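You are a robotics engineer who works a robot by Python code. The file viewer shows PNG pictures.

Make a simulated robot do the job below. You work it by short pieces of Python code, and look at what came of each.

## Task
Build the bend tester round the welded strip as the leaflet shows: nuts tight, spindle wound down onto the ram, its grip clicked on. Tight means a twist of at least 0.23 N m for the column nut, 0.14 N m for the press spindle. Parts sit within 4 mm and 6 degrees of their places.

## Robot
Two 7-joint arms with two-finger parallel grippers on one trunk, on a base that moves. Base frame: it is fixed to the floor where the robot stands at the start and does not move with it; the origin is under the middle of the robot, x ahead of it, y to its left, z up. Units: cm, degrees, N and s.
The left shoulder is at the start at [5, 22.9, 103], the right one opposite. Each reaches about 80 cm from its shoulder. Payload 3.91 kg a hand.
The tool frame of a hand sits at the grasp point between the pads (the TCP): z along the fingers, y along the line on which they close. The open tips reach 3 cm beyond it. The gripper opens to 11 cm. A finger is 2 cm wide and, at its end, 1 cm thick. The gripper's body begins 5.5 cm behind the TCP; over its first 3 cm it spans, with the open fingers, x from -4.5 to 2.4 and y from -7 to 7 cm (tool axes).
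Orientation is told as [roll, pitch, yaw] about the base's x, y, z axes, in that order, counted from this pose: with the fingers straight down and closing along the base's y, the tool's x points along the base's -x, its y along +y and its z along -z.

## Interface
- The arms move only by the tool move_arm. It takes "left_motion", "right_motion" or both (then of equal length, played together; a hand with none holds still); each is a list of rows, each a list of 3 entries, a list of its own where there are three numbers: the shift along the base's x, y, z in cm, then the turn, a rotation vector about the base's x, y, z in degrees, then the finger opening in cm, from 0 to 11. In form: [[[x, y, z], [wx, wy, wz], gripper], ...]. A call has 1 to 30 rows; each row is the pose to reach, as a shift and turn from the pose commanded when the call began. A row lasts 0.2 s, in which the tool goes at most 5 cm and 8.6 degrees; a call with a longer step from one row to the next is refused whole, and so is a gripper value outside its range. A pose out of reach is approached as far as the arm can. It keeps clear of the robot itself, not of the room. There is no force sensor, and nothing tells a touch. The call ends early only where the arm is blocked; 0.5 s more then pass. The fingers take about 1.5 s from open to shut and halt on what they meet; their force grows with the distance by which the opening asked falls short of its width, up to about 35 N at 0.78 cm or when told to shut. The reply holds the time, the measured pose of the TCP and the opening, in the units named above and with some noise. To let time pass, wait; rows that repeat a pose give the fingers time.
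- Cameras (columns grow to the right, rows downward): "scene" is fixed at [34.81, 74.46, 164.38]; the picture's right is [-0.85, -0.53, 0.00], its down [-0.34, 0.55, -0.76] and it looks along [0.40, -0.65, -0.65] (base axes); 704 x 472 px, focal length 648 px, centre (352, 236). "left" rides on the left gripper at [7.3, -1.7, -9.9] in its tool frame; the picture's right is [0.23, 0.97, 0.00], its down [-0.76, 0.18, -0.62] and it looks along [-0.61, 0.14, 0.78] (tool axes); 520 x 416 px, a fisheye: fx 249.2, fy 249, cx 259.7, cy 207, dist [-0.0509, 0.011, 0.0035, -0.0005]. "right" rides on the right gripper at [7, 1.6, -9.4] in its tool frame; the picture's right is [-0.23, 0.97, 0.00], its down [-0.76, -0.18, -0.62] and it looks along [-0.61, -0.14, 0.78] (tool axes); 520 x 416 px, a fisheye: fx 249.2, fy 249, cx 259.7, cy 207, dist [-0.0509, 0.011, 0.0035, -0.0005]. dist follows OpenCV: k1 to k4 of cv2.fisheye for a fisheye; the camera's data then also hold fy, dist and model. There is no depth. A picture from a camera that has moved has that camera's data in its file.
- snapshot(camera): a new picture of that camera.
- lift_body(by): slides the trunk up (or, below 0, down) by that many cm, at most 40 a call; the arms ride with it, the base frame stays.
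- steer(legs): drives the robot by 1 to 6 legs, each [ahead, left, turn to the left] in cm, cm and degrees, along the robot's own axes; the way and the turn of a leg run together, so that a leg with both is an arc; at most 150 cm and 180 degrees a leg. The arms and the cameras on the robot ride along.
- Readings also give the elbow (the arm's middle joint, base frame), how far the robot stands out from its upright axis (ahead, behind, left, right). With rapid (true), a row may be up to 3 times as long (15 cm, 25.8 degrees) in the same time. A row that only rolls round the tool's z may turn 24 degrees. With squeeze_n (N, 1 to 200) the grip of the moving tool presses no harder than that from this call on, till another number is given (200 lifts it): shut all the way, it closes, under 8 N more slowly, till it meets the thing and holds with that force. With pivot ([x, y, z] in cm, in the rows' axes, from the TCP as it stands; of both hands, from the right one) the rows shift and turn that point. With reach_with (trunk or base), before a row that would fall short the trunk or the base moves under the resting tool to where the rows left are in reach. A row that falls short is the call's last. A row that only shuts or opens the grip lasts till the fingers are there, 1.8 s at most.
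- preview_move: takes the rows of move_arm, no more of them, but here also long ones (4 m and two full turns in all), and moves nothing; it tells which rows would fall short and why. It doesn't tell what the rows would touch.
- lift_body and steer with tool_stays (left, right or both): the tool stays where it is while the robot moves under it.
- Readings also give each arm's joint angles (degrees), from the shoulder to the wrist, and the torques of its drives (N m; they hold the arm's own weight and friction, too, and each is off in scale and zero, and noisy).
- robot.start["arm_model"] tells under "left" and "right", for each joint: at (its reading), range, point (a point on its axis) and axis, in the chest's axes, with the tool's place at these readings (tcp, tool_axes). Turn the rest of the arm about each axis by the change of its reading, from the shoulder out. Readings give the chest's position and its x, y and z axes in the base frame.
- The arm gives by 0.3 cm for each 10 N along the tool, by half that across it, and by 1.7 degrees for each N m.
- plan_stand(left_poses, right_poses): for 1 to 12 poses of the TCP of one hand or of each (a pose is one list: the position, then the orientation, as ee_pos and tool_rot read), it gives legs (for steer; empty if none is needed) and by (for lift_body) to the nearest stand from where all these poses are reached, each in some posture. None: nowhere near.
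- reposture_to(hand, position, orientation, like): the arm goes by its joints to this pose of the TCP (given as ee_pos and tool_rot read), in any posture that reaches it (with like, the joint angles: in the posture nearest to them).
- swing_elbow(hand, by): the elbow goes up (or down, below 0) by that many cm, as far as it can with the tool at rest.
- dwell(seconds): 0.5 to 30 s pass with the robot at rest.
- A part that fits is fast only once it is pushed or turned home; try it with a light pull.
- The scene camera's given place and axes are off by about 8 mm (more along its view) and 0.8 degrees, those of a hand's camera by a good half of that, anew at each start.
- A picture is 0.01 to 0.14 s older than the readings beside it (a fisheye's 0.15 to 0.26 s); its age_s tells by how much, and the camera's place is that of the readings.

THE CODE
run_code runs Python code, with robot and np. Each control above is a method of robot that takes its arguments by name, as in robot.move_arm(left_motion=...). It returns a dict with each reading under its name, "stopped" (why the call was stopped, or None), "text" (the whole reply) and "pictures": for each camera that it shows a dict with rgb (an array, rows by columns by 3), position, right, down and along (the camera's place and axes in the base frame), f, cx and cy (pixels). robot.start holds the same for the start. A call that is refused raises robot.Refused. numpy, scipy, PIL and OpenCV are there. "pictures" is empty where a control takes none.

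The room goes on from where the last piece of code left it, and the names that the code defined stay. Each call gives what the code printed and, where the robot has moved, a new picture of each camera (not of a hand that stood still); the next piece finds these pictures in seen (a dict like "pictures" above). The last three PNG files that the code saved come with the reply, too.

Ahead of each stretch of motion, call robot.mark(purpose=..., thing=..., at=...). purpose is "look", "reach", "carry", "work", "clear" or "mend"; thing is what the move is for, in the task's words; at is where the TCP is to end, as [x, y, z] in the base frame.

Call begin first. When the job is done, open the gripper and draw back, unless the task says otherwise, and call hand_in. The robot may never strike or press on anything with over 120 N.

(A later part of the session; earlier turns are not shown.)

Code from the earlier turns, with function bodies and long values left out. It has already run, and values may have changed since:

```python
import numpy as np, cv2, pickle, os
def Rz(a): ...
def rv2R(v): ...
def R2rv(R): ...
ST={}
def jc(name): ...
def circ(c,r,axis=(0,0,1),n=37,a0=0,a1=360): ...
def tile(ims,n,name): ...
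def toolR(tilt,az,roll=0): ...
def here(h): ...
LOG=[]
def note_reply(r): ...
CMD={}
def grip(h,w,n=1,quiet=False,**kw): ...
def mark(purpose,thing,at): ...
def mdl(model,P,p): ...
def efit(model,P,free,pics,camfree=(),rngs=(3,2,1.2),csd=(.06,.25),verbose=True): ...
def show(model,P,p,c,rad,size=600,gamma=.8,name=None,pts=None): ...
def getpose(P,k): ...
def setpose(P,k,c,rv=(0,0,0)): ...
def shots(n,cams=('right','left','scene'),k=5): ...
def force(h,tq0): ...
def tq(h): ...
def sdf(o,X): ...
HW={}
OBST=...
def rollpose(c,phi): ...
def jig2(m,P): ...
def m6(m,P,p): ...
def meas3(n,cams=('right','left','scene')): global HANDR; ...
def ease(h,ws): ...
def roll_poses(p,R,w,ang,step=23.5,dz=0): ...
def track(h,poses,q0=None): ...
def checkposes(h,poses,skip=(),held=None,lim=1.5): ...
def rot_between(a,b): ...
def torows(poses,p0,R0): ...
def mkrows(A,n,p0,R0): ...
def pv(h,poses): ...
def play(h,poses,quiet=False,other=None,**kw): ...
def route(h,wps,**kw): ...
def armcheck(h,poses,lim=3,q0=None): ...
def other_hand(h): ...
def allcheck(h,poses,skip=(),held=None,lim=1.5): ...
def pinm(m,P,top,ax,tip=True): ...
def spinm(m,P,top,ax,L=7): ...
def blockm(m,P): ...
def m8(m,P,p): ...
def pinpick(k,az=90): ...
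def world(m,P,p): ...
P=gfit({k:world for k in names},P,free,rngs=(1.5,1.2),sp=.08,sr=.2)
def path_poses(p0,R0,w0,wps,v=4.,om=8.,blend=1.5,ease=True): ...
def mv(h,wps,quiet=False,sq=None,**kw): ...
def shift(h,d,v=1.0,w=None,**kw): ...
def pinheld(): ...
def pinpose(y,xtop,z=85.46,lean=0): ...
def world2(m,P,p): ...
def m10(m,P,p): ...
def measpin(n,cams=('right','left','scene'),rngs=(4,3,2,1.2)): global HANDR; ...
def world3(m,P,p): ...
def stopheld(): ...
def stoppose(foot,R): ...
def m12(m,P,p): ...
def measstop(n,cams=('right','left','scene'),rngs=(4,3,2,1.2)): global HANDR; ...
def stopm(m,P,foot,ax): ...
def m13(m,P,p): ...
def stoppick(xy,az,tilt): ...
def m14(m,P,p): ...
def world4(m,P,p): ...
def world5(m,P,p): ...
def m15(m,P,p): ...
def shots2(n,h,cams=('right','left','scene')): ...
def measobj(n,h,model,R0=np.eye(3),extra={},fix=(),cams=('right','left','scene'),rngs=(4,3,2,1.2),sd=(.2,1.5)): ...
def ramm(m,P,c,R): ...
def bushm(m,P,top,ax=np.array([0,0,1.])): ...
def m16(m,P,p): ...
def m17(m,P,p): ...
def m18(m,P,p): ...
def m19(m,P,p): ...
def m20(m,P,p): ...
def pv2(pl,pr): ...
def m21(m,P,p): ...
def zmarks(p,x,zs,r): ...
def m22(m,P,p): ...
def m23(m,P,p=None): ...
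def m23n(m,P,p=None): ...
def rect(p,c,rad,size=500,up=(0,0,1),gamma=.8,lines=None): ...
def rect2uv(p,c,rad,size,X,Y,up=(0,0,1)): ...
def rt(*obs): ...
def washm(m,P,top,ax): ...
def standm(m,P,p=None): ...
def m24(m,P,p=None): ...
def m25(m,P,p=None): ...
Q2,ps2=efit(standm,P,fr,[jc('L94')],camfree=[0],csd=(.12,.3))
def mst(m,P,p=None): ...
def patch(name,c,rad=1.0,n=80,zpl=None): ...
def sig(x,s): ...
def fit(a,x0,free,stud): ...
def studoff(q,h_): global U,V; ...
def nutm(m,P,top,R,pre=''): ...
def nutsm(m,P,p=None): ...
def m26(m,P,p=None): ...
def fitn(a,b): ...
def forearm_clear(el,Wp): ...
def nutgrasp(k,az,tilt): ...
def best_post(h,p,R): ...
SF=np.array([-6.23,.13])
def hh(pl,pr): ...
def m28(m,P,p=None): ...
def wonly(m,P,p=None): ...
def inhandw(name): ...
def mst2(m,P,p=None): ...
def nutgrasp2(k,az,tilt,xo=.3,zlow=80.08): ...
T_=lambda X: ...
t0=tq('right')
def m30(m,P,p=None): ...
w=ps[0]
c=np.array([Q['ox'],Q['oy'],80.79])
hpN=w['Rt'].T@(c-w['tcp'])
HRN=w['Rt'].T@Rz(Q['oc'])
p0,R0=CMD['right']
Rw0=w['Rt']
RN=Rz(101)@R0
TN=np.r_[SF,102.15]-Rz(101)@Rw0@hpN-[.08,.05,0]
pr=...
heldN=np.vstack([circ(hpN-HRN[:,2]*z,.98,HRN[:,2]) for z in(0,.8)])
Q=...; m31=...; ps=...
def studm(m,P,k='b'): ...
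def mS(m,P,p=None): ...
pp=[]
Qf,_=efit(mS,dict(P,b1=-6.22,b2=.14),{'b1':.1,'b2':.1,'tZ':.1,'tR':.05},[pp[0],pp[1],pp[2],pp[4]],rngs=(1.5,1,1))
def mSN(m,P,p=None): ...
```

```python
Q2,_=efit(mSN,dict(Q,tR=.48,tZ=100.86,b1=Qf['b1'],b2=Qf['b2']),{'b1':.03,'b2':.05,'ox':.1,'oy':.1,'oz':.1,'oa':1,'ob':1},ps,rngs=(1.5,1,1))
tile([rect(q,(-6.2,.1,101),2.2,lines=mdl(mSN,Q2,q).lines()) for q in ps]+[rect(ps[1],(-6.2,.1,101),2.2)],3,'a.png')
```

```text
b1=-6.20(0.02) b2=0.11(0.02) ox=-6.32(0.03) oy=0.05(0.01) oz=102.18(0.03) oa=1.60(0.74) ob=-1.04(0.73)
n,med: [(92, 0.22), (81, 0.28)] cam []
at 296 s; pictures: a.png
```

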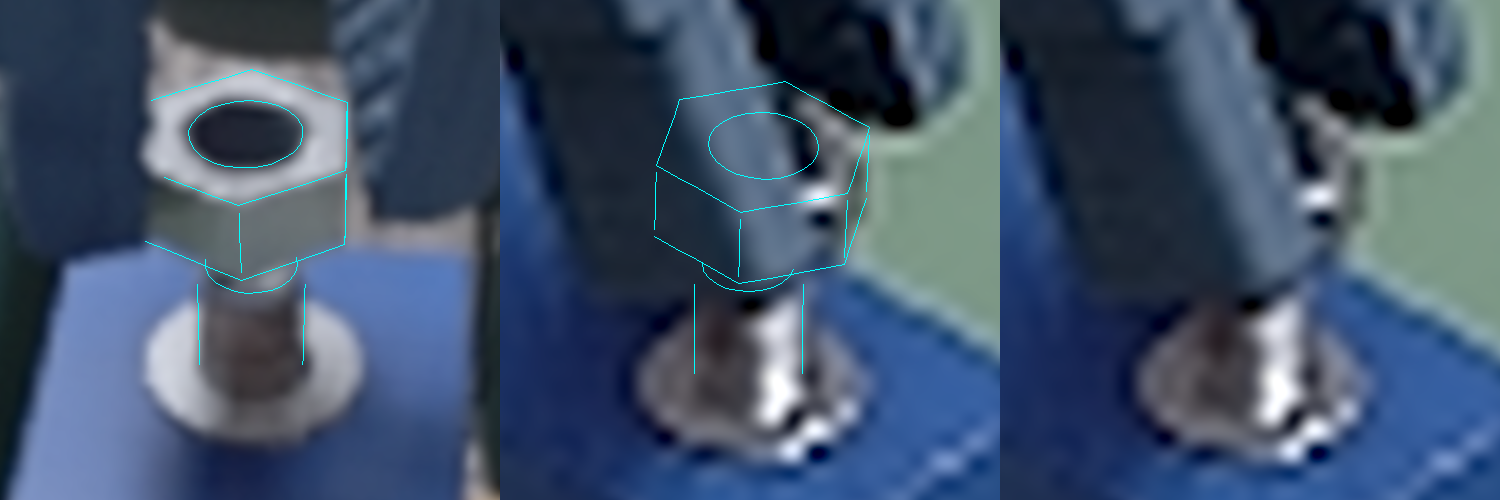

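```python
t0=tq('right'); p0,R0=CMD['right']
mark('carry','column nut',p0+[.06,.065,-.95])
mv('right',[(p0+[.06,.065,-.3],R0,0,.2),(p0+[.06,.065,-.95],R0,0,.2)],blend=1)
print('F',force('right',t0))
Q,ps=measobj(113,'right',m31,R0=Rz(101),cams=('right','scene'),rngs=(3,2,1.2),sd=(.1,3))
tile([rect(q,(-6.2,.1,101),2.2,lines=mdl(m31,Q,q).lines()) for q in ps]+[rect(q,(-6.2,.1,101),2.2) for q in ps],2,'a.png')
```

```text
right at [ -5.41   0.4  103.75] off cmd [0.12 0.03 0.14] rot [-0.11  0.36  0.04] w 1.65 q [98.5, 2.4, -96.2, 70.5, -63.3, 100.4, 54.1] tq [14.57, -0.36, 6.48, -1.33, 0.43, -0.36, 0.07] t 298.0
F [-2.56 -6.4  -0.46  0.58 -0.4  -0.22]
ox=-6.17(0.04) oy=0.14(0.02) oz=101.25(0.03) oa=2.47(1.26) ob=-2.70(0.88) oc=-7.70(1.90)
n,med: [(738, 0.29), (1018, 0.3)] cam [[-0.04, 0.13, -0.06, 0.08, -0.09, 0.09]]
tcp-cmd [0.14 0.06 0.04] [0.07 0.24 0.17] by hand [ -6.11   0.19 101.24] [ -0.26  -0.05 -12.14]
at 298 s; pictures: scene, right, a.png
```

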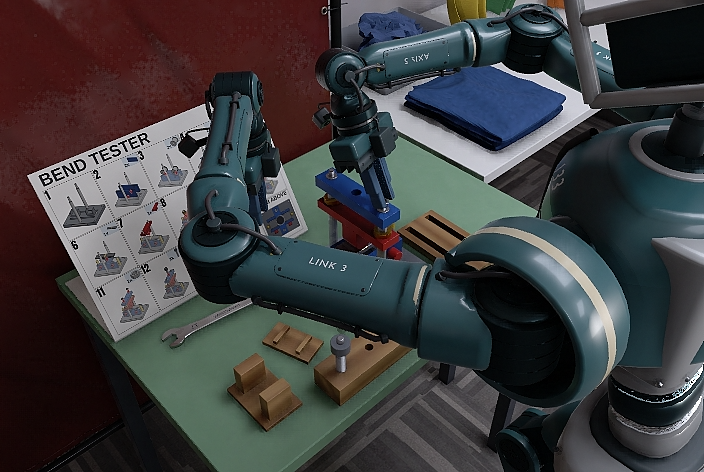

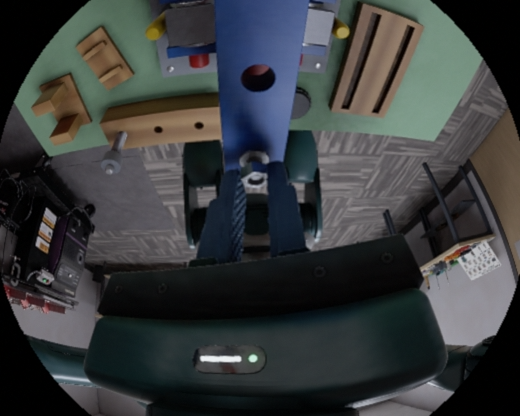

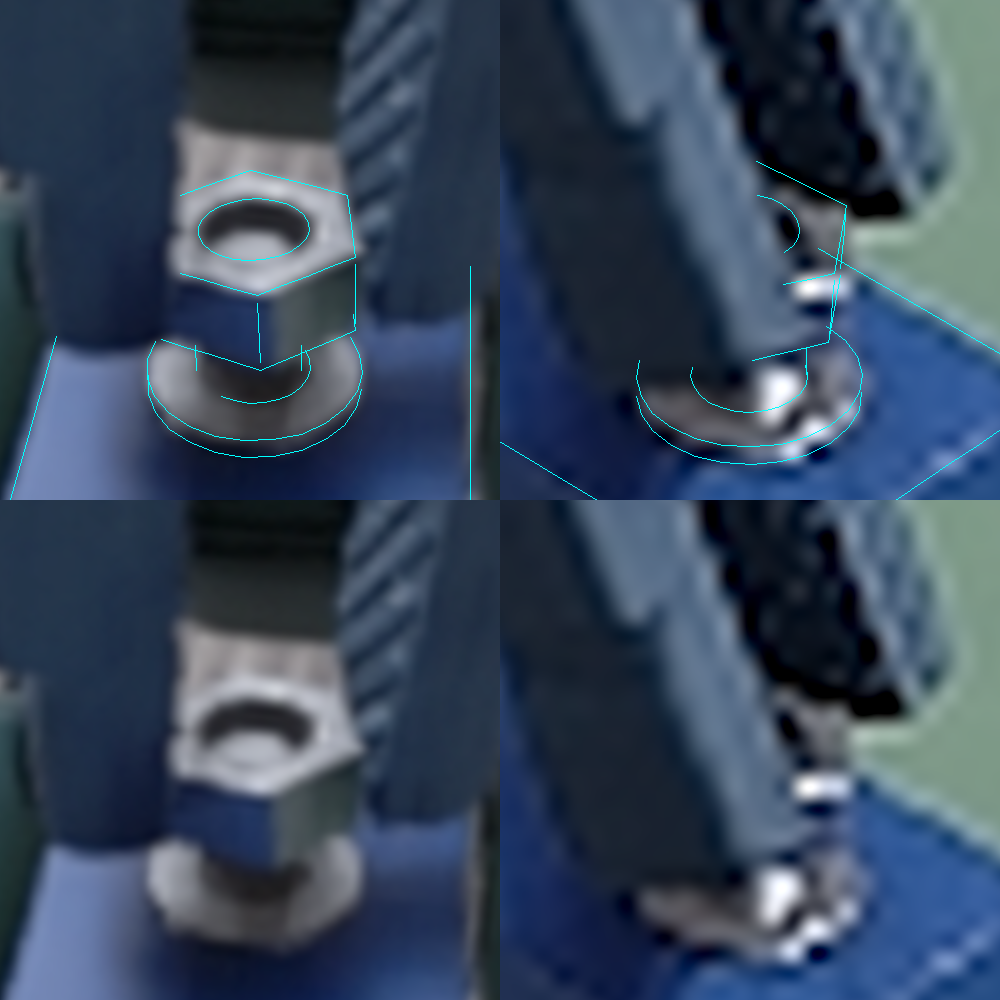

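```python
w=ps[0]; piv=np.array([-6.2,.12,101.25])-np.array([.11,.04,0])
p0,R0=CMD['right']
def cone(p0,R0,piv,ang,dz,w=0,step=8.3,pre=0):
    n=int(np.ceil(abs(ang)/step-.8)); st=np.r_[[1.]*n,.6,.2]; out=[]
    for t in np.cumsum(st)/st.sum():
        Q_=Rz(ang*t); out.append((piv+Q_@(p0-piv)+[0,0,dz*t+pre*min(1,t*5)],Q_@R0,w))
    return out
pr=cone(p0,R0,piv,-92,-.04,pre=-.15)
allcheck('right',pr,skip=('studN','w1'),lim=1.2)
if pv('right',pr):
    mark('work','column nut',pr[-1][0])
    play('right',pr)
    print('F',force('right',t0))
    hpN=w['Rt'].T@(np.array([-6.2,.12,101.25])-w['tcp']); HRN=w['Rt'].T@Rz(101+2); hp,HR=hpN,HRN
    P['na0']=4+9
    Q,ps=measobj(114,'right',m31,R0=Rz(9),cams=('right','scene'),rngs=(3,2,1.2),sd=(.1,3))
    tile([rect(q,(-6.2,.1,101),2.2,lines=mdl(m31,Q,q).lines()) for q in ps]+[rect(q,(-6.2,.1,101),2.2) for q in ps],2,'a.png')
```

```text
clearances [(0.83, 'finger', 'head', 11)]
13 rows; joint margin (17.4, 0, [98.0, 5.0, -96.0, 73.0, -62.0, 98.0, 62.0]) err 0.00 end [ 106.   22. -104.   99.  -65.   62.  148.] forearm {}
preview: every row is in reach
right at [ -5.99  -0.73 103.46] off cmd [ 0.05 -0.01  0.04] rot [ 0.19 -0.04  0.11] w 1.64 q [106.1, 22.3, -104.0, 99.4, -65.1, 62.2, 147.9] tq [13.74, -0.02, 7.17, -2.44, 0.17, -0.77, 0.12] t 301.1
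F [-5.39 -8.31  0.01  0.58 -0.62 -0.28]
ox=-6.25(0.02) oy=0.10(0.03) oz=100.94(0.03) oa=1.39(0.96) ob=-0.87(1.31) oc=0.73(1.26)
n,med: [(844, 0.3), (1054, 0.29)] cam [[0.06, -0.01, 0.01, -0.11, -0.18, 0.21]]
tcp-cmd [ 0.04 -0.06  0.04] [ 0.06 -0.34  0.3 ] by hand [ -6.28   0.04 101.05] [-0.18 -0.25  2.12]
at 301 s; pictures: scene, right, a.png
```

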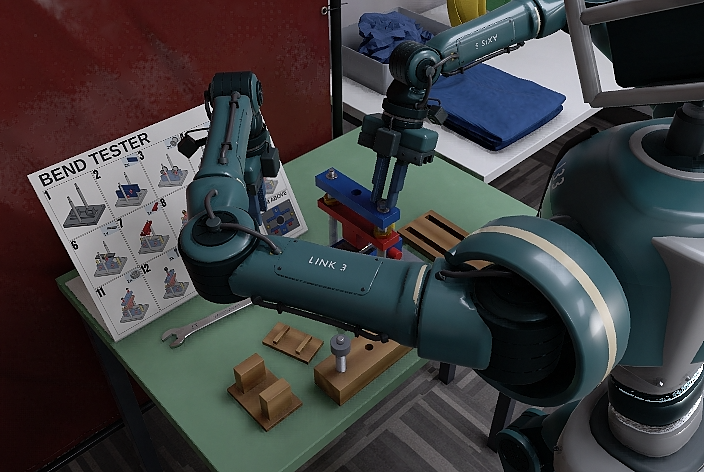

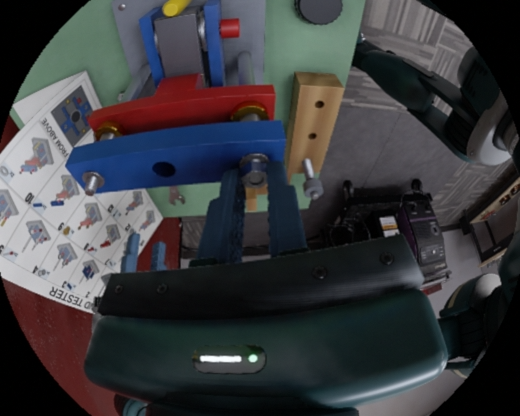

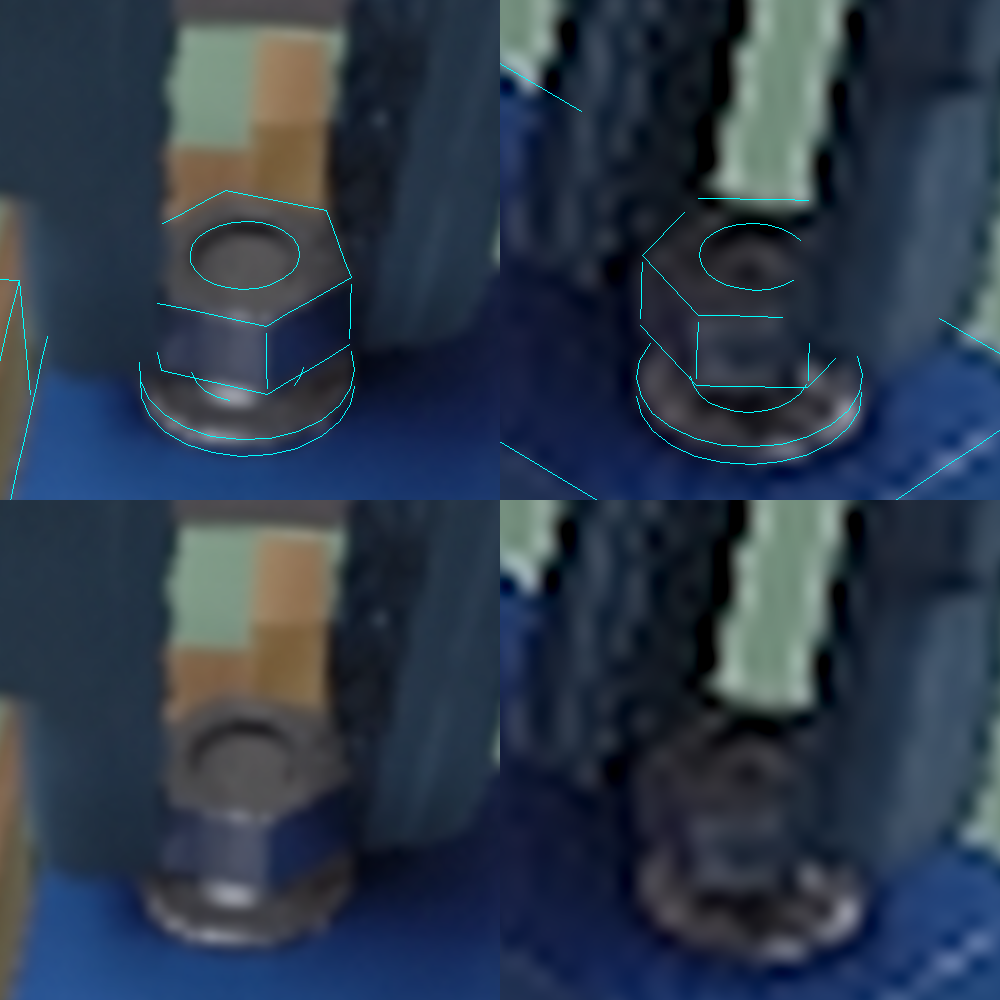

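```python
azn=Q['oc']+P['na0']   # a flat's normal
print('flat normal',azn)
p0,R0=CMD['right']; offF=np.array([.05,-.02,.04])
AX=np.array([-6.21,.12,0])-offF*[1,1,0]
a0=azn+90   # closing axis on the flats
pV=np.r_[AX[:2],103.1]; Rv=toolR(0,a0)
print(a0,[(b[1],b[2]) for b in best_post('right',pV,Rv) if b[1] in(90,105) and b[2][5]>0])
def rolls(p,R,w,ang,dz=0,step=23.8,tail=(.5,.15)):
    n=int(np.ceil(abs(ang)/step-sum(tail)-.5)); st=np.r_[.5,[1.]*n,tail]
    return [(np.asarray(p,float)+[0,0,dz*t],Rz(ang*t)@R,w) for t in np.cumsum(st)/st.sum()]
pr1=path_poses(p0,R0,2.7,[(pV,Rv,2.7)],om=7,blend=1,ease=False)
pr2=rolls(pV,Rv,2.7,300)
pr=[(p0,R0,2.7)]+pr1+pr2; print(len(pr))
allcheck('right',pr,skip=('studN',),lim=1.5); pv('right',pr)
```

```text
flat normal 13.730291852456686
103.73029185245669 [(90, [94, 11, -87, 93, -86, 93, 159]), (105, [104, 10, -100, 93, -76, 82, 158])]
21
clearances [(0.58, 'finger', 'w1', 5), (0.68, 'finger', 'head', 4)]
21 rows; joint margin (17.1, 5, [113.0, 8.0, -109.0, 94.0, -68.0, 74.0, 155.0]) err 0.00 end [  97.   11.  -91.   94.  -83.   90. -141.] forearm {}
preview: every row is in reach
at 301 s; pictures: scene
```

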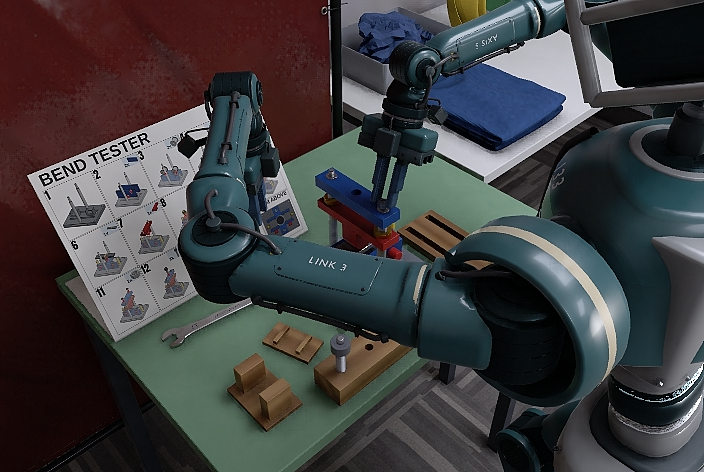

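```python
mark('work','column nut',pV); HW['right']=0
sv=CMD['right']
try: play('right',pr)
except robot.Refused as e: print('refused',e)
def measnut(n,h,S,z,a,others=('scene',),pic=True):
    ps=shots(n,(h,)+others)
    def mm(m,P,p=None):
        m28(m,P,p); nutm(m,P,(P['ox'],P['oy'],P['oz']),rv2R([P['oa'],P['ob'],0])@Rz(P['oc']))
    Q,ps=efit(mm,dict(P,ox=S[0],oy=S[1],oz=z,oa=0,ob=0,oc=a),{'ox':.03,'oy':.03,'oz':.2,'oa':1,'ob':1,'oc':8},ps,camfree=[i for i,c in enumerate((h,)+others) if c!='scene'],csd=(.12,.3),rngs=(3,2,1.2,1))
    w=ps[0]; print('tcp-cmd',w['tcp']-CMD[h][0],R2rv(w['Rt']@CMD[h][1].T),'nut in tool',w['Rt'].T@(np.array([Q['ox'],Q['oy'],Q['oz']])-w['tcp']))
    if pic: tile([rect(q,(*S,100.6),2.2,size=450,lines=mdl(mm,Q,q).lines()) for q in ps]+[rect(q,(*S,100.6),2.2,size=450) for q in ps],len(ps),'a.png')
    return Q,ps
SF=np.array([-6.22,.12])
Q,ps=measnut(115,'right',SF,100.95,azn)
```

```text
right at [ -6.12   0.18 103.14] off cmd [0.14 0.04 0.04] rot [ 0.14 -0.14  0.27] w 2.75 q [96.3, 11.0, -91.0, 93.5, -84.0, 89.6, -141.3] tq [13.89, 1.36, 6.5, -0.78, 0.01, 0.06, 0.11] t 305.9
ox=-6.22(0.02) oy=0.11(0.02) oz=100.94(0.04) oa=0.17(0.84) ob=-0.48(0.85) oc=12.59(1.34)
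n,med: [(909, 0.27), (985, 0.3)] cam [[-0.01, 0.04, -0.1, -0.12, 0.06, -0.5]]
tcp-cmd [ 0.08  0.11 -0.06] [ 0.04 -0.17 -0.18] nut in tool [ 0.12 -0.07  2.1 ]
at 306 s; pictures: scene, right, a.png
```

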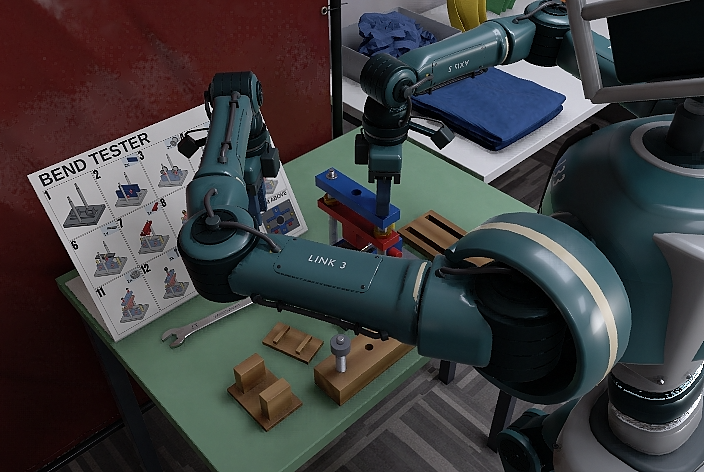

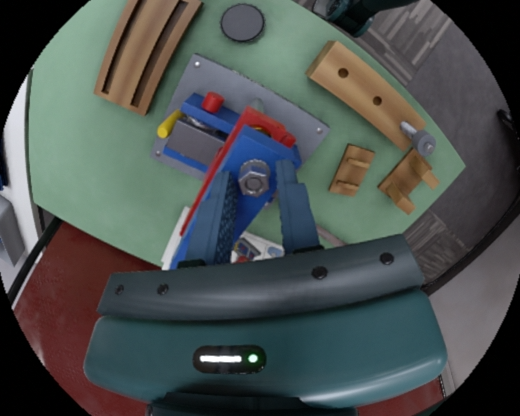

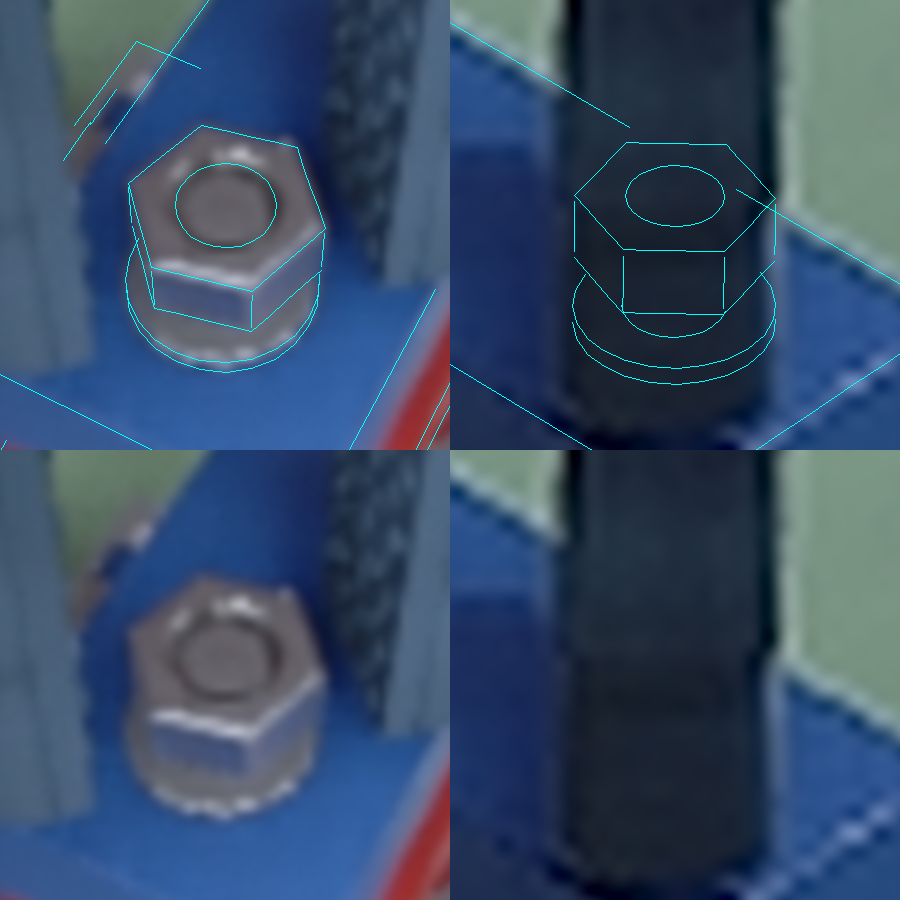

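```python
p0,R0=CMD['right']
pV=p0+[-.11,-.08,-.1]; Rv=Rz(-1)@R0
play('right',[(pV,Rv,2.4),(pV,Rv,2.4),(pV,Rv,0)],quiet=True,squeeze_n=25)
t0=tq('right'); print(ST['right_grip_width'],t0)
mark('work','column nut',pV)
try: play('right',rolls(pV,Rv,0,-120,dz=-.05))
except robot.Refused as e: print('refused',e)
print('F',force('right',t0))
Q,ps=measnut(116,'right',SF,100.9,12.6)
```

```text
1.64 [13.38 -0.18  6.95 -0.35  0.41 -0.27  0.11]
right at [ -6.33   0.04 102.95] off cmd [ 0.04 -0.02  0.  ] rot [-0.29 -0.07  0.27] w 1.64 q [100.3, 10.7, -95.3, 93.3, -80.2, 86.4, -20.9] tq [13.52, -0.11, 6.95, -0.46, 0.61, -0.28, 0.16] t 309.2
F [-0.12 -0.01 -0.28 -0.03 -0.2   0.05]
ox=-6.24(0.02) oy=0.12(0.03) oz=100.89(0.04) oa=0.03(0.83) ob=-0.08(0.93) oc=12.84(2.11)
n,med: [(676, 0.33), (1032, 0.3)] cam [[-0.03, 0.11, -0.01, -0.11, -0.03, 1.76]]
tcp-cmd [0.11 0.12 0.  ] [-0.43 -0.07  2.04] nut in tool [-0.05  0.    2.06]
at 309 s; pictures: scene, right, a.png
```

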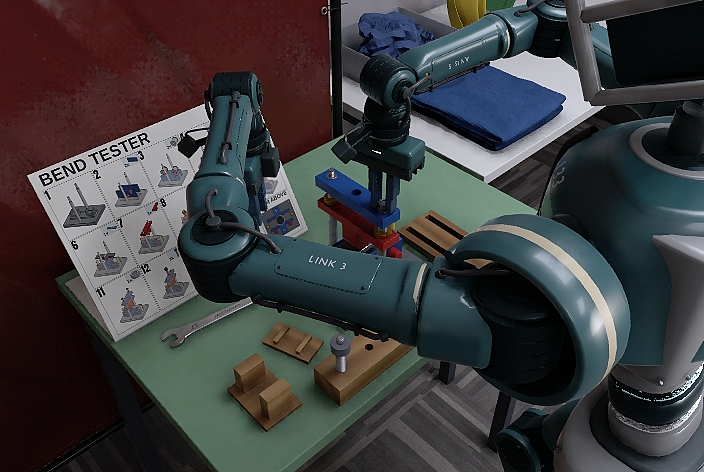

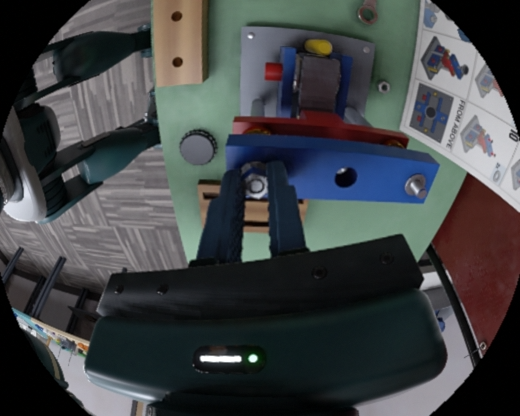

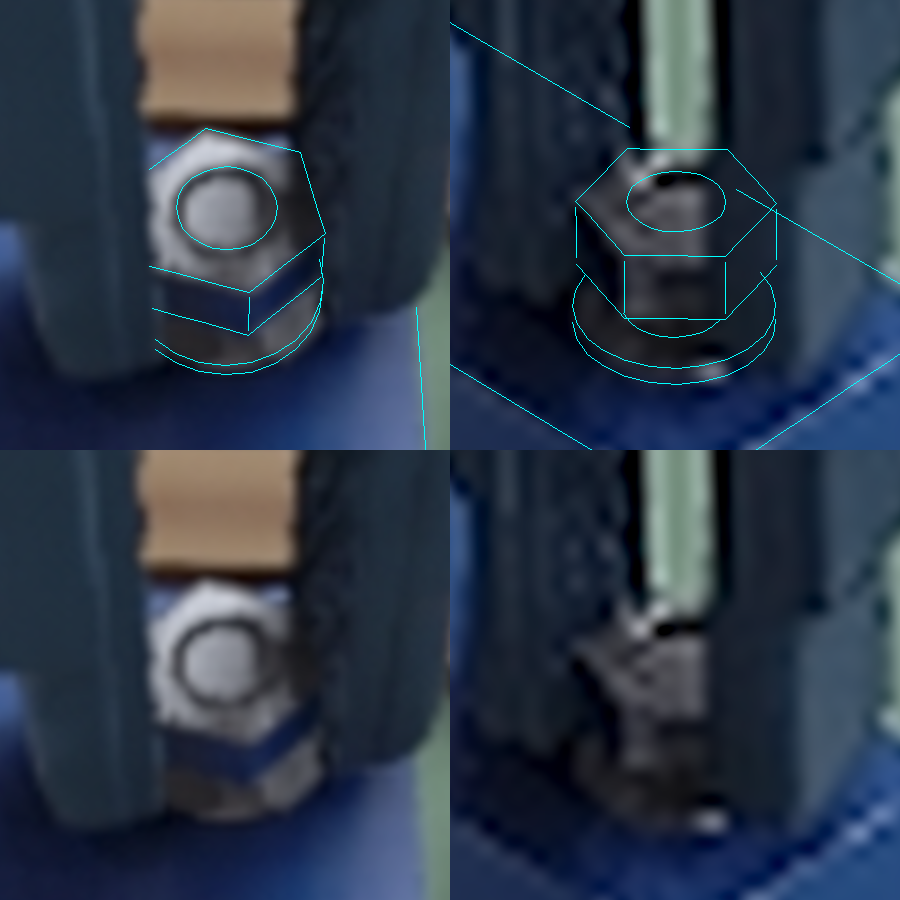

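```python
def tq7(h,n=12):
    v=[]
    for i in range(n):
        r=robot.snapshot(camera=h); v.append(r[h+'_joint torques'][6])
    return np.mean(v),np.std(v)
def turn(h,ang,pitch,close=False,**kw):
    p,R=CMD[h]; pre=[(p,R,0)] if close else []
    r=play(h,pre+rolls(p,R,0,-ang,dz=-pitch*ang/360,**kw),quiet=True); return r
def wind(h,ang,w=2.7,dz=0):
    p,R=CMD[h]; return play(h,[(p,R,w)]+rolls(p,R,w,ang,dz=dz),quiet=True)
def stat(h,tag=''):
    p,R=here(h); print(tag,'z %.2f off'%p[2],(p-CMD[h][0]).round(2),'yaw lag %.1f'%R2rv(R@CMD[h][1].T)[2],'w',ST[h+'_grip_width'],'q7',ST[h+'_joint angles'][6],'tq',ST[h+'_joint torques'],'t',ST['clock'])
turn('right',180,.15); stat('right','turned'); print(tq7('right'))
for k in range(2):
    if abs(ST['right_joint torques'][6]-.11)>.2 or ST['right_grip_width']>1.72: break
    wind('right',300); stat('right','back')
    turn('right',300,.15,close=True); stat('right','turned')
Q,ps=measnut(117,'right',SF,100.6,12.6)
```

```text
turned z 102.89 off [ 0.12 -0.05  0.02] yaw lag 0.1 w 1.64 q7 156.4 tq [13.31, 0.41, 6.57, -1.8, 0.53, -0.21, 0.14] t 311.4
Traceback (most recent call last):
  File "code180", line 13, in <module>
    turn('right',180,.15); stat('right','turned'); print(tq7('right'))
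                                                         ~~~^^^^^^^^^
  File "code180", line 4, in tq7
    r=robot.snapshot(camera=h); v.append(r[h+'_joint torques'][6])
                                         ~^^^^^^^^^^^^^^^^^^^^
KeyError: 'right_joint torques'
at 311 s; pictures: scene, right
```

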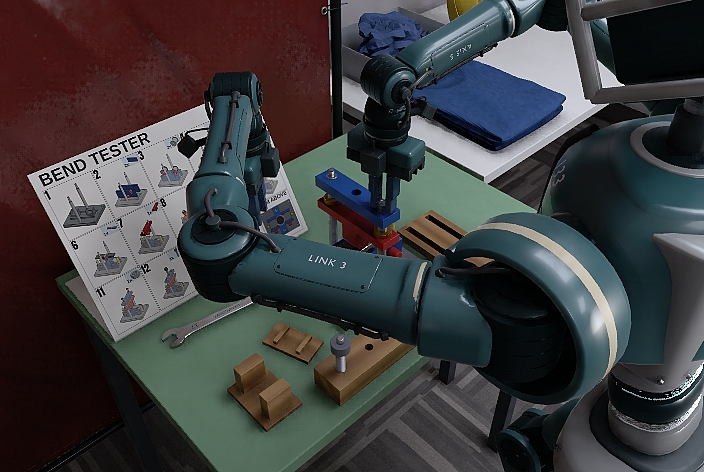

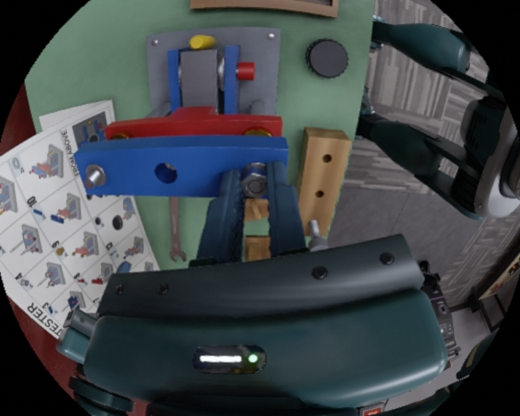

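```python
for k in range(2):
    if abs(ST['right_joint torques'][6]-.11)>.2 or ST['right_grip_width']>1.72: break
    wind('right',300,dz=.125); stat('right','back')
    turn('right',300,.15,close=True); stat('right','turned')
Q,ps=measnut(117,'right',SF,100.6,12.6)
```

```text
back z 103.07 off [0.05 0.19 0.07] yaw lag 0.5 w 2.75 q7 -140.4 tq [13.43, 0.56, 6.86, -1.18, 0.01, 0.12, 0.08] t 315.2
turned z 102.92 off [0.16 0.06 0.05] yaw lag -0.2 w 1.64 q7 157.0 tq [13.19, 0.38, 6.23, -1.66, 0.51, -0.29, 0.11] t 319.4
back z 103.18 off [0.01 0.06 0.18] yaw lag 0.3 w 2.72 q7 -140.0 tq [13.17, 1.13, 6.56, -0.82, 0.0, 0.07, 0.08] t 323.1
turned z 102.82 off [ 0.3  -0.02 -0.06] yaw lag -0.0 w 1.64 q7 156.8 tq [14.23, 0.81, 6.9, -1.96, 0.58, -0.12, 0.12] t 327.3
ox=-6.22(0.02) oy=0.10(0.02) oz=100.54(0.03) oa=0.42(0.84) ob=-0.16(0.91) oc=14.46(1.67)
n,med: [(430, 0.46), (1016, 0.29)] cam [[-0.05, 0.08, -0.08, -0.02, -0.26, 1.09]]
tcp-cmd [ 0.17  0.01 -0.07] [ 0.06 -0.6   1.19] nut in tool [-0.04  0.03  2.26]
at 327 s; pictures: scene, a.png
```

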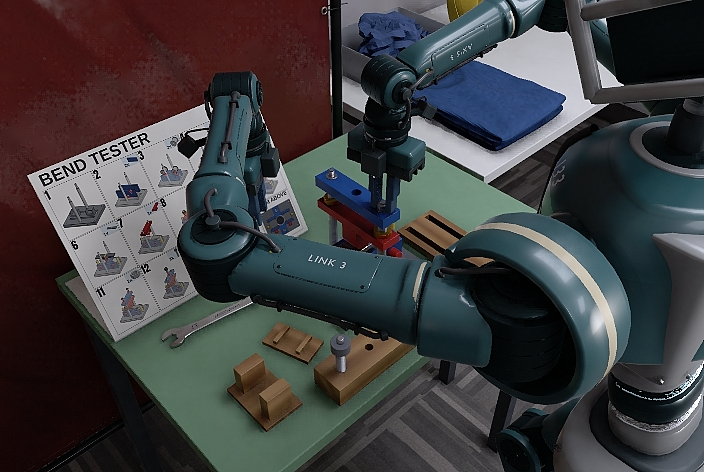

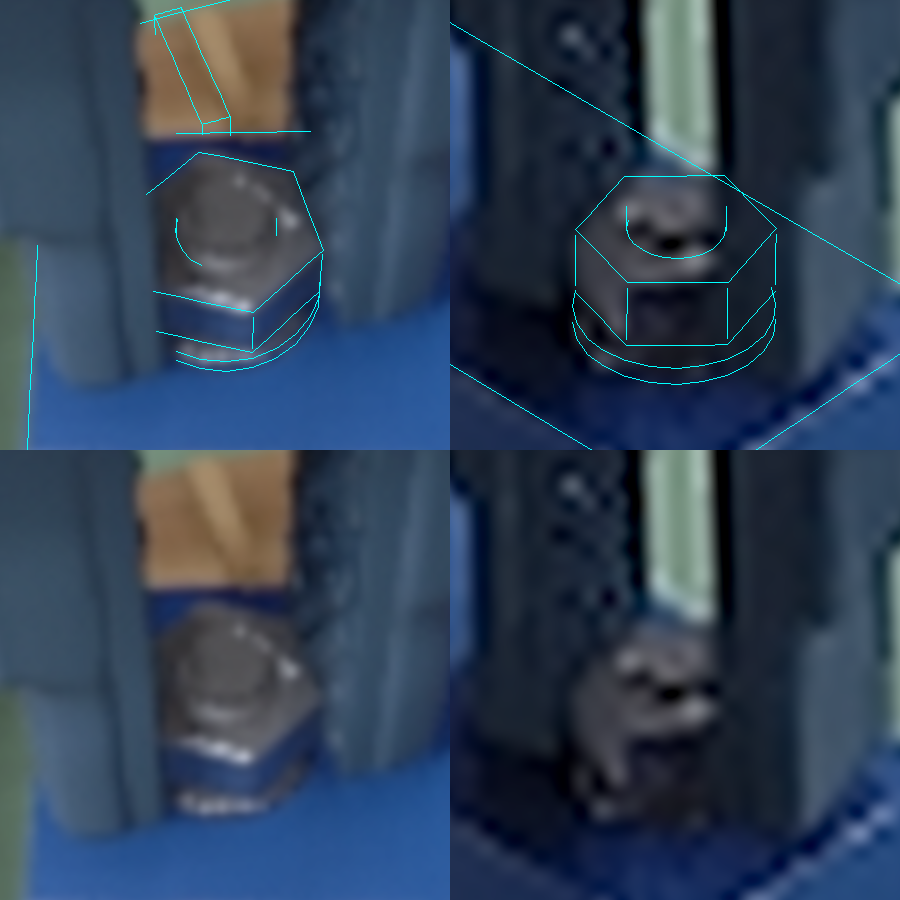

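```python
p,R=CMD['right']
play('right',[(p,R,2.7)]+rolls(p+[.0,0,0],R,2.7,300,dz=.1),quiet=True); stat('right','back'); base7=[.11,.08,.08,ST['right_joint torques'][6]]
b7=np.mean(base7)
turn('right',120,.15,close=True); stat('right','turned'); done=120
def nudge(h,ang,pitch):
    p,R=CMD[h]; n=int(np.ceil(ang/15))
    return play(h,[(p+[0,0,-pitch*ang/360*k/n],Rz(-ang*k/n)@R,0) for k in range(1,n+1)],quiet=True)
while done<300 and ST['right_joint torques'][6]-b7<.14 and ST['right_grip_width']<1.69:
    nudge('right',30,.15); done+=30; stat('right',str(done))
Q,ps=measnut(118,'right',SF,100.45,12.6-done%60)
```

```text
back z 103.05 off [ 0.05 -0.03  0.08] yaw lag 0.4 w 2.75 q7 -140.3 tq [13.13, 1.38, 6.71, -1.06, -0.02, 0.06, 0.05] t 331.1
turned z 103.13 off [0.14 0.09 0.2 ] yaw lag 0.2 w 1.63 q7 -20.5 tq [13.73, 1.4, 5.75, -0.71, 0.39, 0.55, 0.14] t 333.5
150 z 103.11 off [0.19 0.08 0.2 ] yaw lag -0.0 w 1.63 q7 9.4 tq [12.78, 1.75, 5.07, 0.08, 0.63, 0.76, 0.13] t 334.2
180 z 102.93 off [0.16 0.05 0.03] yaw lag 0.2 w 1.63 q7 39.0 tq [13.38, 0.3, 5.87, -0.29, 1.01, 0.68, 0.13] t 335.2
210 z 102.92 off [0.18 0.01 0.03] yaw lag -0.3 w 1.63 q7 69.0 tq [13.01, -0.09, 6.23, -0.08, 1.27, 0.38, 0.16] t 336.1
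240 z 102.94 off [0.26 0.07 0.07] yaw lag 0.3 w 1.63 q7 98.1 tq [12.85, 0.71, 6.63, -0.46, 0.98, -0.16, 0.13] t 336.8
270 z 102.93 off [0.23 0.04 0.07] yaw lag 0.1 w 1.63 q7 127.8 tq [12.76, 0.09, 6.61, -0.62, 0.92, -0.01, 0.14] t 337.6
300 z 102.81 off [ 0.2  -0.04 -0.04] yaw lag -0.0 w 1.63 q7 157.2 tq [13.14, 0.28, 6.62, -1.51, 0.68, -0.38, 0.13] t 338.4
ox=-6.22(0.02) oy=0.13(0.02) oz=100.39(0.04) oa=0.55(0.87) ob=0.01(0.93) oc=14.12(1.71)
n,med: [(416, 0.52), (1006, 0.3)] cam [[0.07, -0.03, 0.08, -0.03, -0.11, 0.99]]
tcp-cmd [ 0.2  -0.07  0.06] [ 0.04 -0.39  1.03] nut in tool [-0.14  0.04  2.51]
at 338 s; pictures: scene, a.png
```

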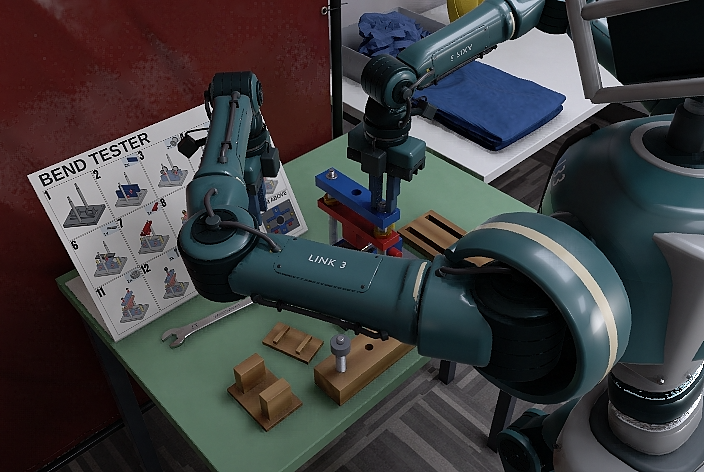

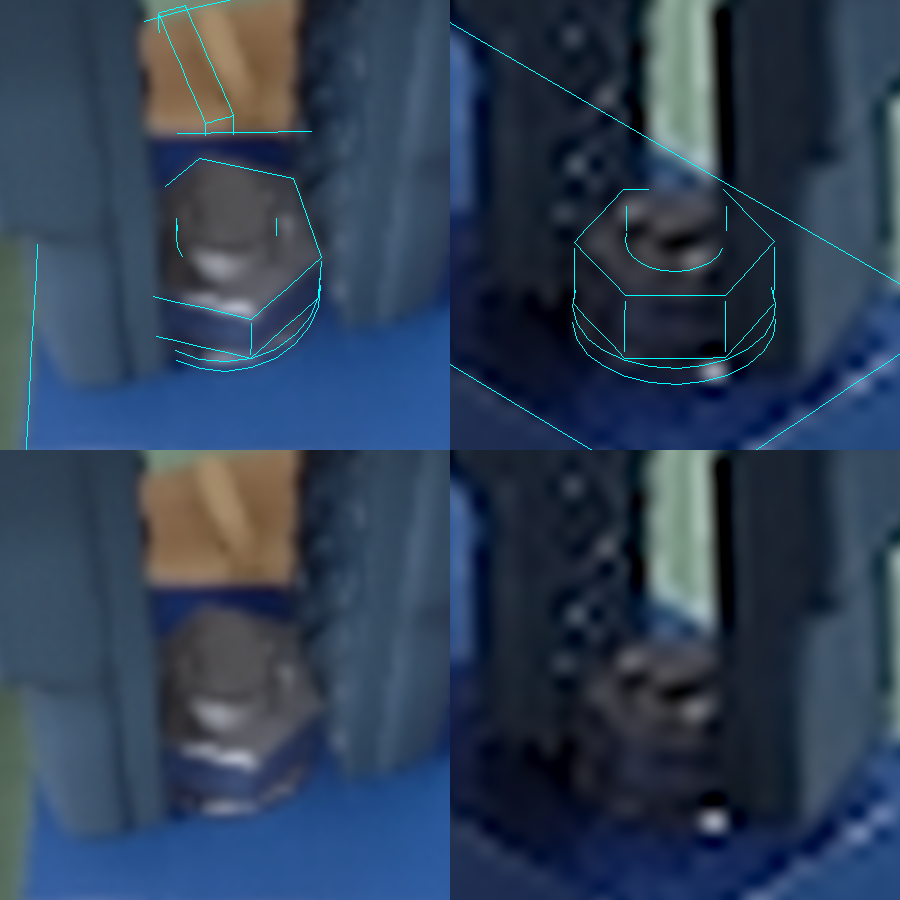

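```python
p,R=CMD['right']
play('right',[(p,R,2.7),(p+[.1,0,0],Rz(6)@R,2.7)]+rolls(p+[.1,0,0],Rz(6)@R,2.7,174,dz=-.02),quiet=True); stat('right','back')
p,R=CMD['right']; play('right',[(p,R,0),(p,Rz(-10)@R,0),(p,Rz(-20)@R,0)],quiet=True); done=20; stat('right',str(done))
while done<180 and ST['right_joint torques'][6]-b7<.14 and ST['right_grip_width']<1.68:
    nudge('right',20,.15); done+=20; stat('right',str(done))
```

```text
back z 102.86 off [0.09 0.26 0.03] yaw lag 0.4 w 2.72 q7 -20.9 tq [13.05, 1.49, 6.5, -1.45, -0.01, 0.01, 0.13] t 341.5
20 z 102.99 off [ 0.1  -0.04  0.16] yaw lag -0.0 w 1.63 q7 -0.7 tq [13.68, 1.57, 6.16, -0.31, 0.35, 0.26, 0.11] t 343.0
40 z 102.99 off [ 0.12 -0.05  0.17] yaw lag 0.3 w 1.63 q7 18.9 tq [13.65, 1.07, 5.82, -0.97, 0.5, 0.47, 0.11] t 343.7
60 z 102.98 off [ 0.13 -0.06  0.17] yaw lag -0.1 w 1.63 q7 39.1 tq [13.38, 1.09, 6.29, -0.11, 0.62, 0.08, 0.15] t 344.5
80 z 102.97 off [ 0.14 -0.07  0.17] yaw lag -0.0 w 1.63 q7 58.8 tq [13.5, -0.14, 6.6, -1.0, 0.53, -0.27, 0.13] t 345.2
100 z 102.79 off [ 0.12 -0.01 -0.01] yaw lag -0.0 w 1.63 q7 78.6 tq [13.68, 0.08, 6.57, -0.65, 0.42, -0.33, 0.12] t 345.9
120 z 102.78 off [ 0.13 -0.03 -0.01] yaw lag 0.4 w 1.63 q7 98.0 tq [13.38, -0.1, 6.68, -0.7, 0.46, -0.34, 0.12] t 346.6
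140 z 102.77 off [ 0.11 -0.06 -0.01] yaw lag 0.3 w 1.63 q7 117.6 tq [13.41, -0.11, 6.66, -1.09, 0.56, -0.35, 0.1] t 347.3
160 z 102.77 off [ 0.09 -0.06 -0.  ] yaw lag 0.1 w 1.63 q7 137.5 tq [13.26, 0.2, 6.47, -1.24, 0.6, -0.29, 0.2] t 348.0
180 z 102.76 off [ 0.06  0.01 -0.  ] yaw lag 0.8 w 1.72 q7 156.5 tq [13.02, 2.15, 6.65, -2.8, -0.15, -0.42, 0.26] t 348.9
at 349 s; pictures: scene
```

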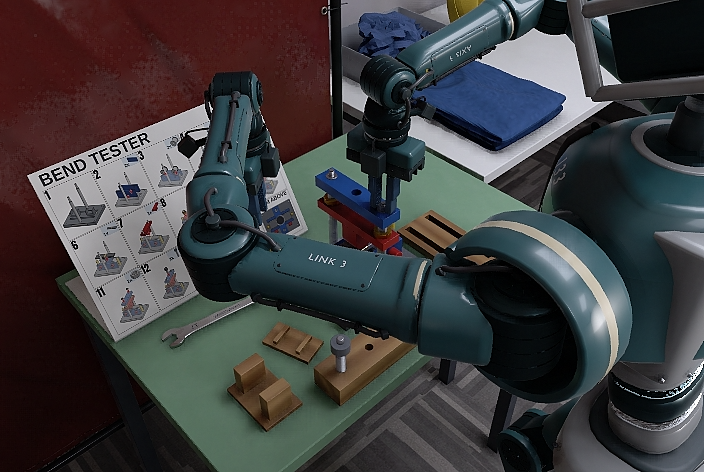

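```python
def read7(h,n=3):
    v=[]
    for i in range(n): note_reply(robot.dwell(seconds=.5)); v.append(ST[h+'_joint torques'][6])
    print('tq7',v,'w',ST[h+'_grip_width'],'q7',ST[h+'_joint angles'][6]); return np.mean(v)
grip('right',0,squeeze_n=200,quiet=True); stat('right','full squeeze')
read7('right',2)
print([ (l['clock'],l['right_joint torques'][6],l['right_grip_width']) for l in LOG[-70:] if 'right_joint torques' in l])
Q,ps=measnut(119,'right',SF,100.38,20)
```

```text
full squeeze z 102.76 off [ 0.06  0.01 -0.  ] yaw lag 0.6 w 1.68 q7 156.6 tq [13.24, 1.72, 6.74, -3.16, -0.09, -0.43, 0.29] t 349.4
tq7 [0.26, 0.34] w 1.67 q7 156.8
[(223.4, 0.04, 2.83), (224.3, 0.11, 2.83), (225.0, 0.12, 3.71), (229.7, 0.02, 5.37), (230.9, 0.1, 5.37), (233.8, 0.09, 4.83), (235.7, 0.07, 4.83), (237.0, 0.07, 4.83), (238.5, 0.05, 4.83), (240.2, 0.08, 4.83), (242.1, 0.09, 4.83), (243.8, 0.08, 4.83), (245.1, 0.11, 4.83), (245.9, 0.2, 4.0), (249.9, 0.05, 4.0), (251.4, 0.12, 4.0), (253.3, 0.11, 4.0), (255.2, 0.0, 4.0), (256.7, 0.08, 4.0), (258.4, 0.2, 4.0), (259.2, 0.13, 4.88), (263.5, 0.13, 2.85), (265.2, 0.09, 2.85), (265.8, 0.08, 2.85), (269.9, 0.07, 2.85), (271.6, 0.07, 2.85), (272.2, 0.07, 2.85), (273.3, 0.08, 2.85), (275.3, 0.09, 2.85), (279.2, 0.07, 2.85), (280.3, 0.08, 2.85), (282.0, 0.09, 2.85), (282.6, 0.1, 2.85), (286.4, 0.07, 2.61), (289.6, 0.08, 2.61), (290.1, 0.05, 2.33), (290.9, 0.1, 1.74), (291.4, 0.09, 1.74), (296.1, 0.12, 1.74), (298.0, 0.07, 1.65), (301.1, 0.12, 1.64), (305.9, 0.11, 2.75), (307.4, 0.11, 1.64), (309.2, 0.16, 1.64), (311.4, 0.14, 1.64), (315.2, 0.08, 2.75), (319.4, 0.11, 1.64), (323.1, 0.08, 2.72), (327.3, 0.12, 1.64), (331.1, 0.05, 2.75), (333.5, 0.14, 1.63), (334.2, 0.13, 1.63), (335.2, 0.13, 1.63), (336.1, 0.16, 1.63), (336.8, 0.13, 1.63), (337.6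, 0.14, 1.63), (338.4, 0.13, 1.63), (341.5, 0.13, 2.72), (343.0, 0.11, 1.63), (343.7, 0.11, 1.63), (344.5, 0.15, 1.63), (345.2, 0.13, 1.63), (345.9, 0.12, 1.63), (346.6, 0.12, 1.63), (347.3, 0.1, 1.63), (348.0, 0.2, 1.63), (348.9, 0.26, 1.72), (349.4, 0.29, 1.68), (349.9, 0.26, 1.67), (350.4, 0.34, 1.67)]
ox=-6.24(0.01) oy=0.12(0.02) oz=100.38(0.04) oa=0.39(0.87) ob=-0.15(0.92) oc=20.29(1.75)
n,med: [(732, 0.35), (971, 0.29)] cam [[0.05, 0.06, 0.04, -0.15, -0.06, 0.06]]
tcp-cmd [0.05 0.07 0.1 ] [-0.25 -0.13  0.49] nut in tool [-0.    0.02  2.49]
at 350 s; pictures: scene, a.png
```

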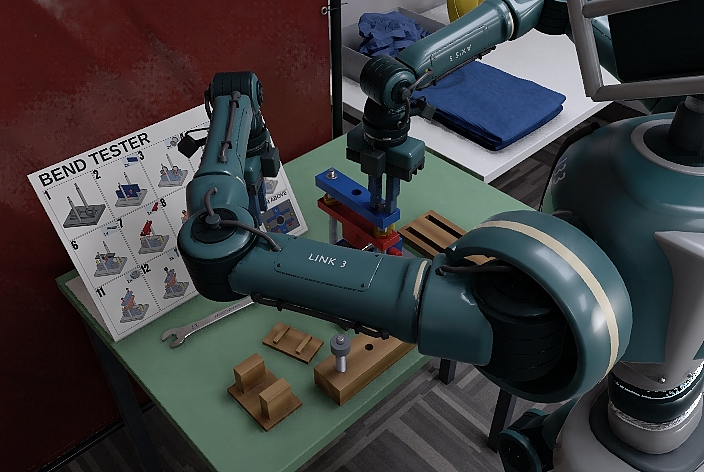

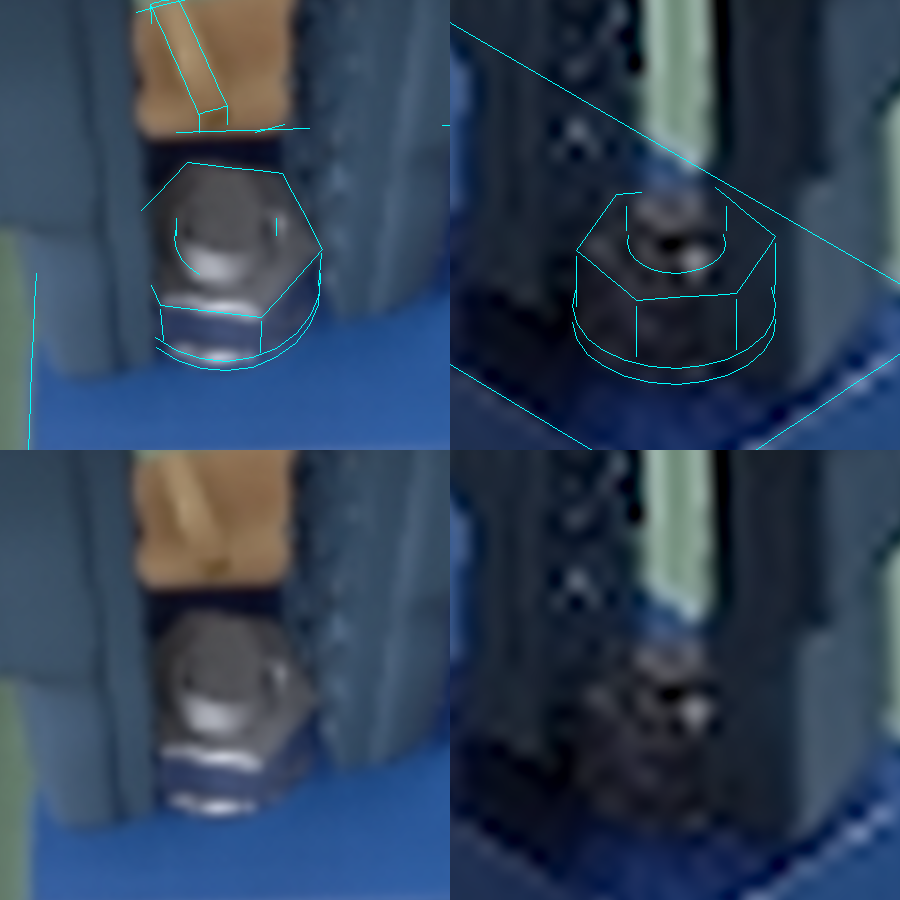

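```python
b7=.085
p,R=CMD['right']; play('right',[(p,Rz(-5)@R,0),(p,Rz(-10)@R,0)],quiet=True); stat('right','+10')
print(read7('right',2)-b7)
Q,ps=measnut(120,'right',SF,100.38,16)
```

```text
+10 z 102.80 off [-0.01  0.05  0.04] yaw lag 1.2 w 1.71 q7 165.9 tq [13.64, 1.87, 5.75, -2.34, 0.26, 0.08, 0.52] t 351.2
tq7 [0.47, 0.3] w 1.73 q7 166.2
0.3
ox=-6.24(0.01) oy=0.12(0.02) oz=100.35(0.04) oa=0.39(0.87) ob=-0.07(0.93) oc=14.25(1.60)
n,med: [(782, 0.33), (1001, 0.31)] cam [[0.09, 0.03, 0.02, -0.21, 0.01, 0.04]]
tcp-cmd [0.06 0.11 0.09] [-0.22 -0.05  0.88] nut in tool [0.04 0.03 2.51]
at 352 s; pictures: scene, right, a.png
```

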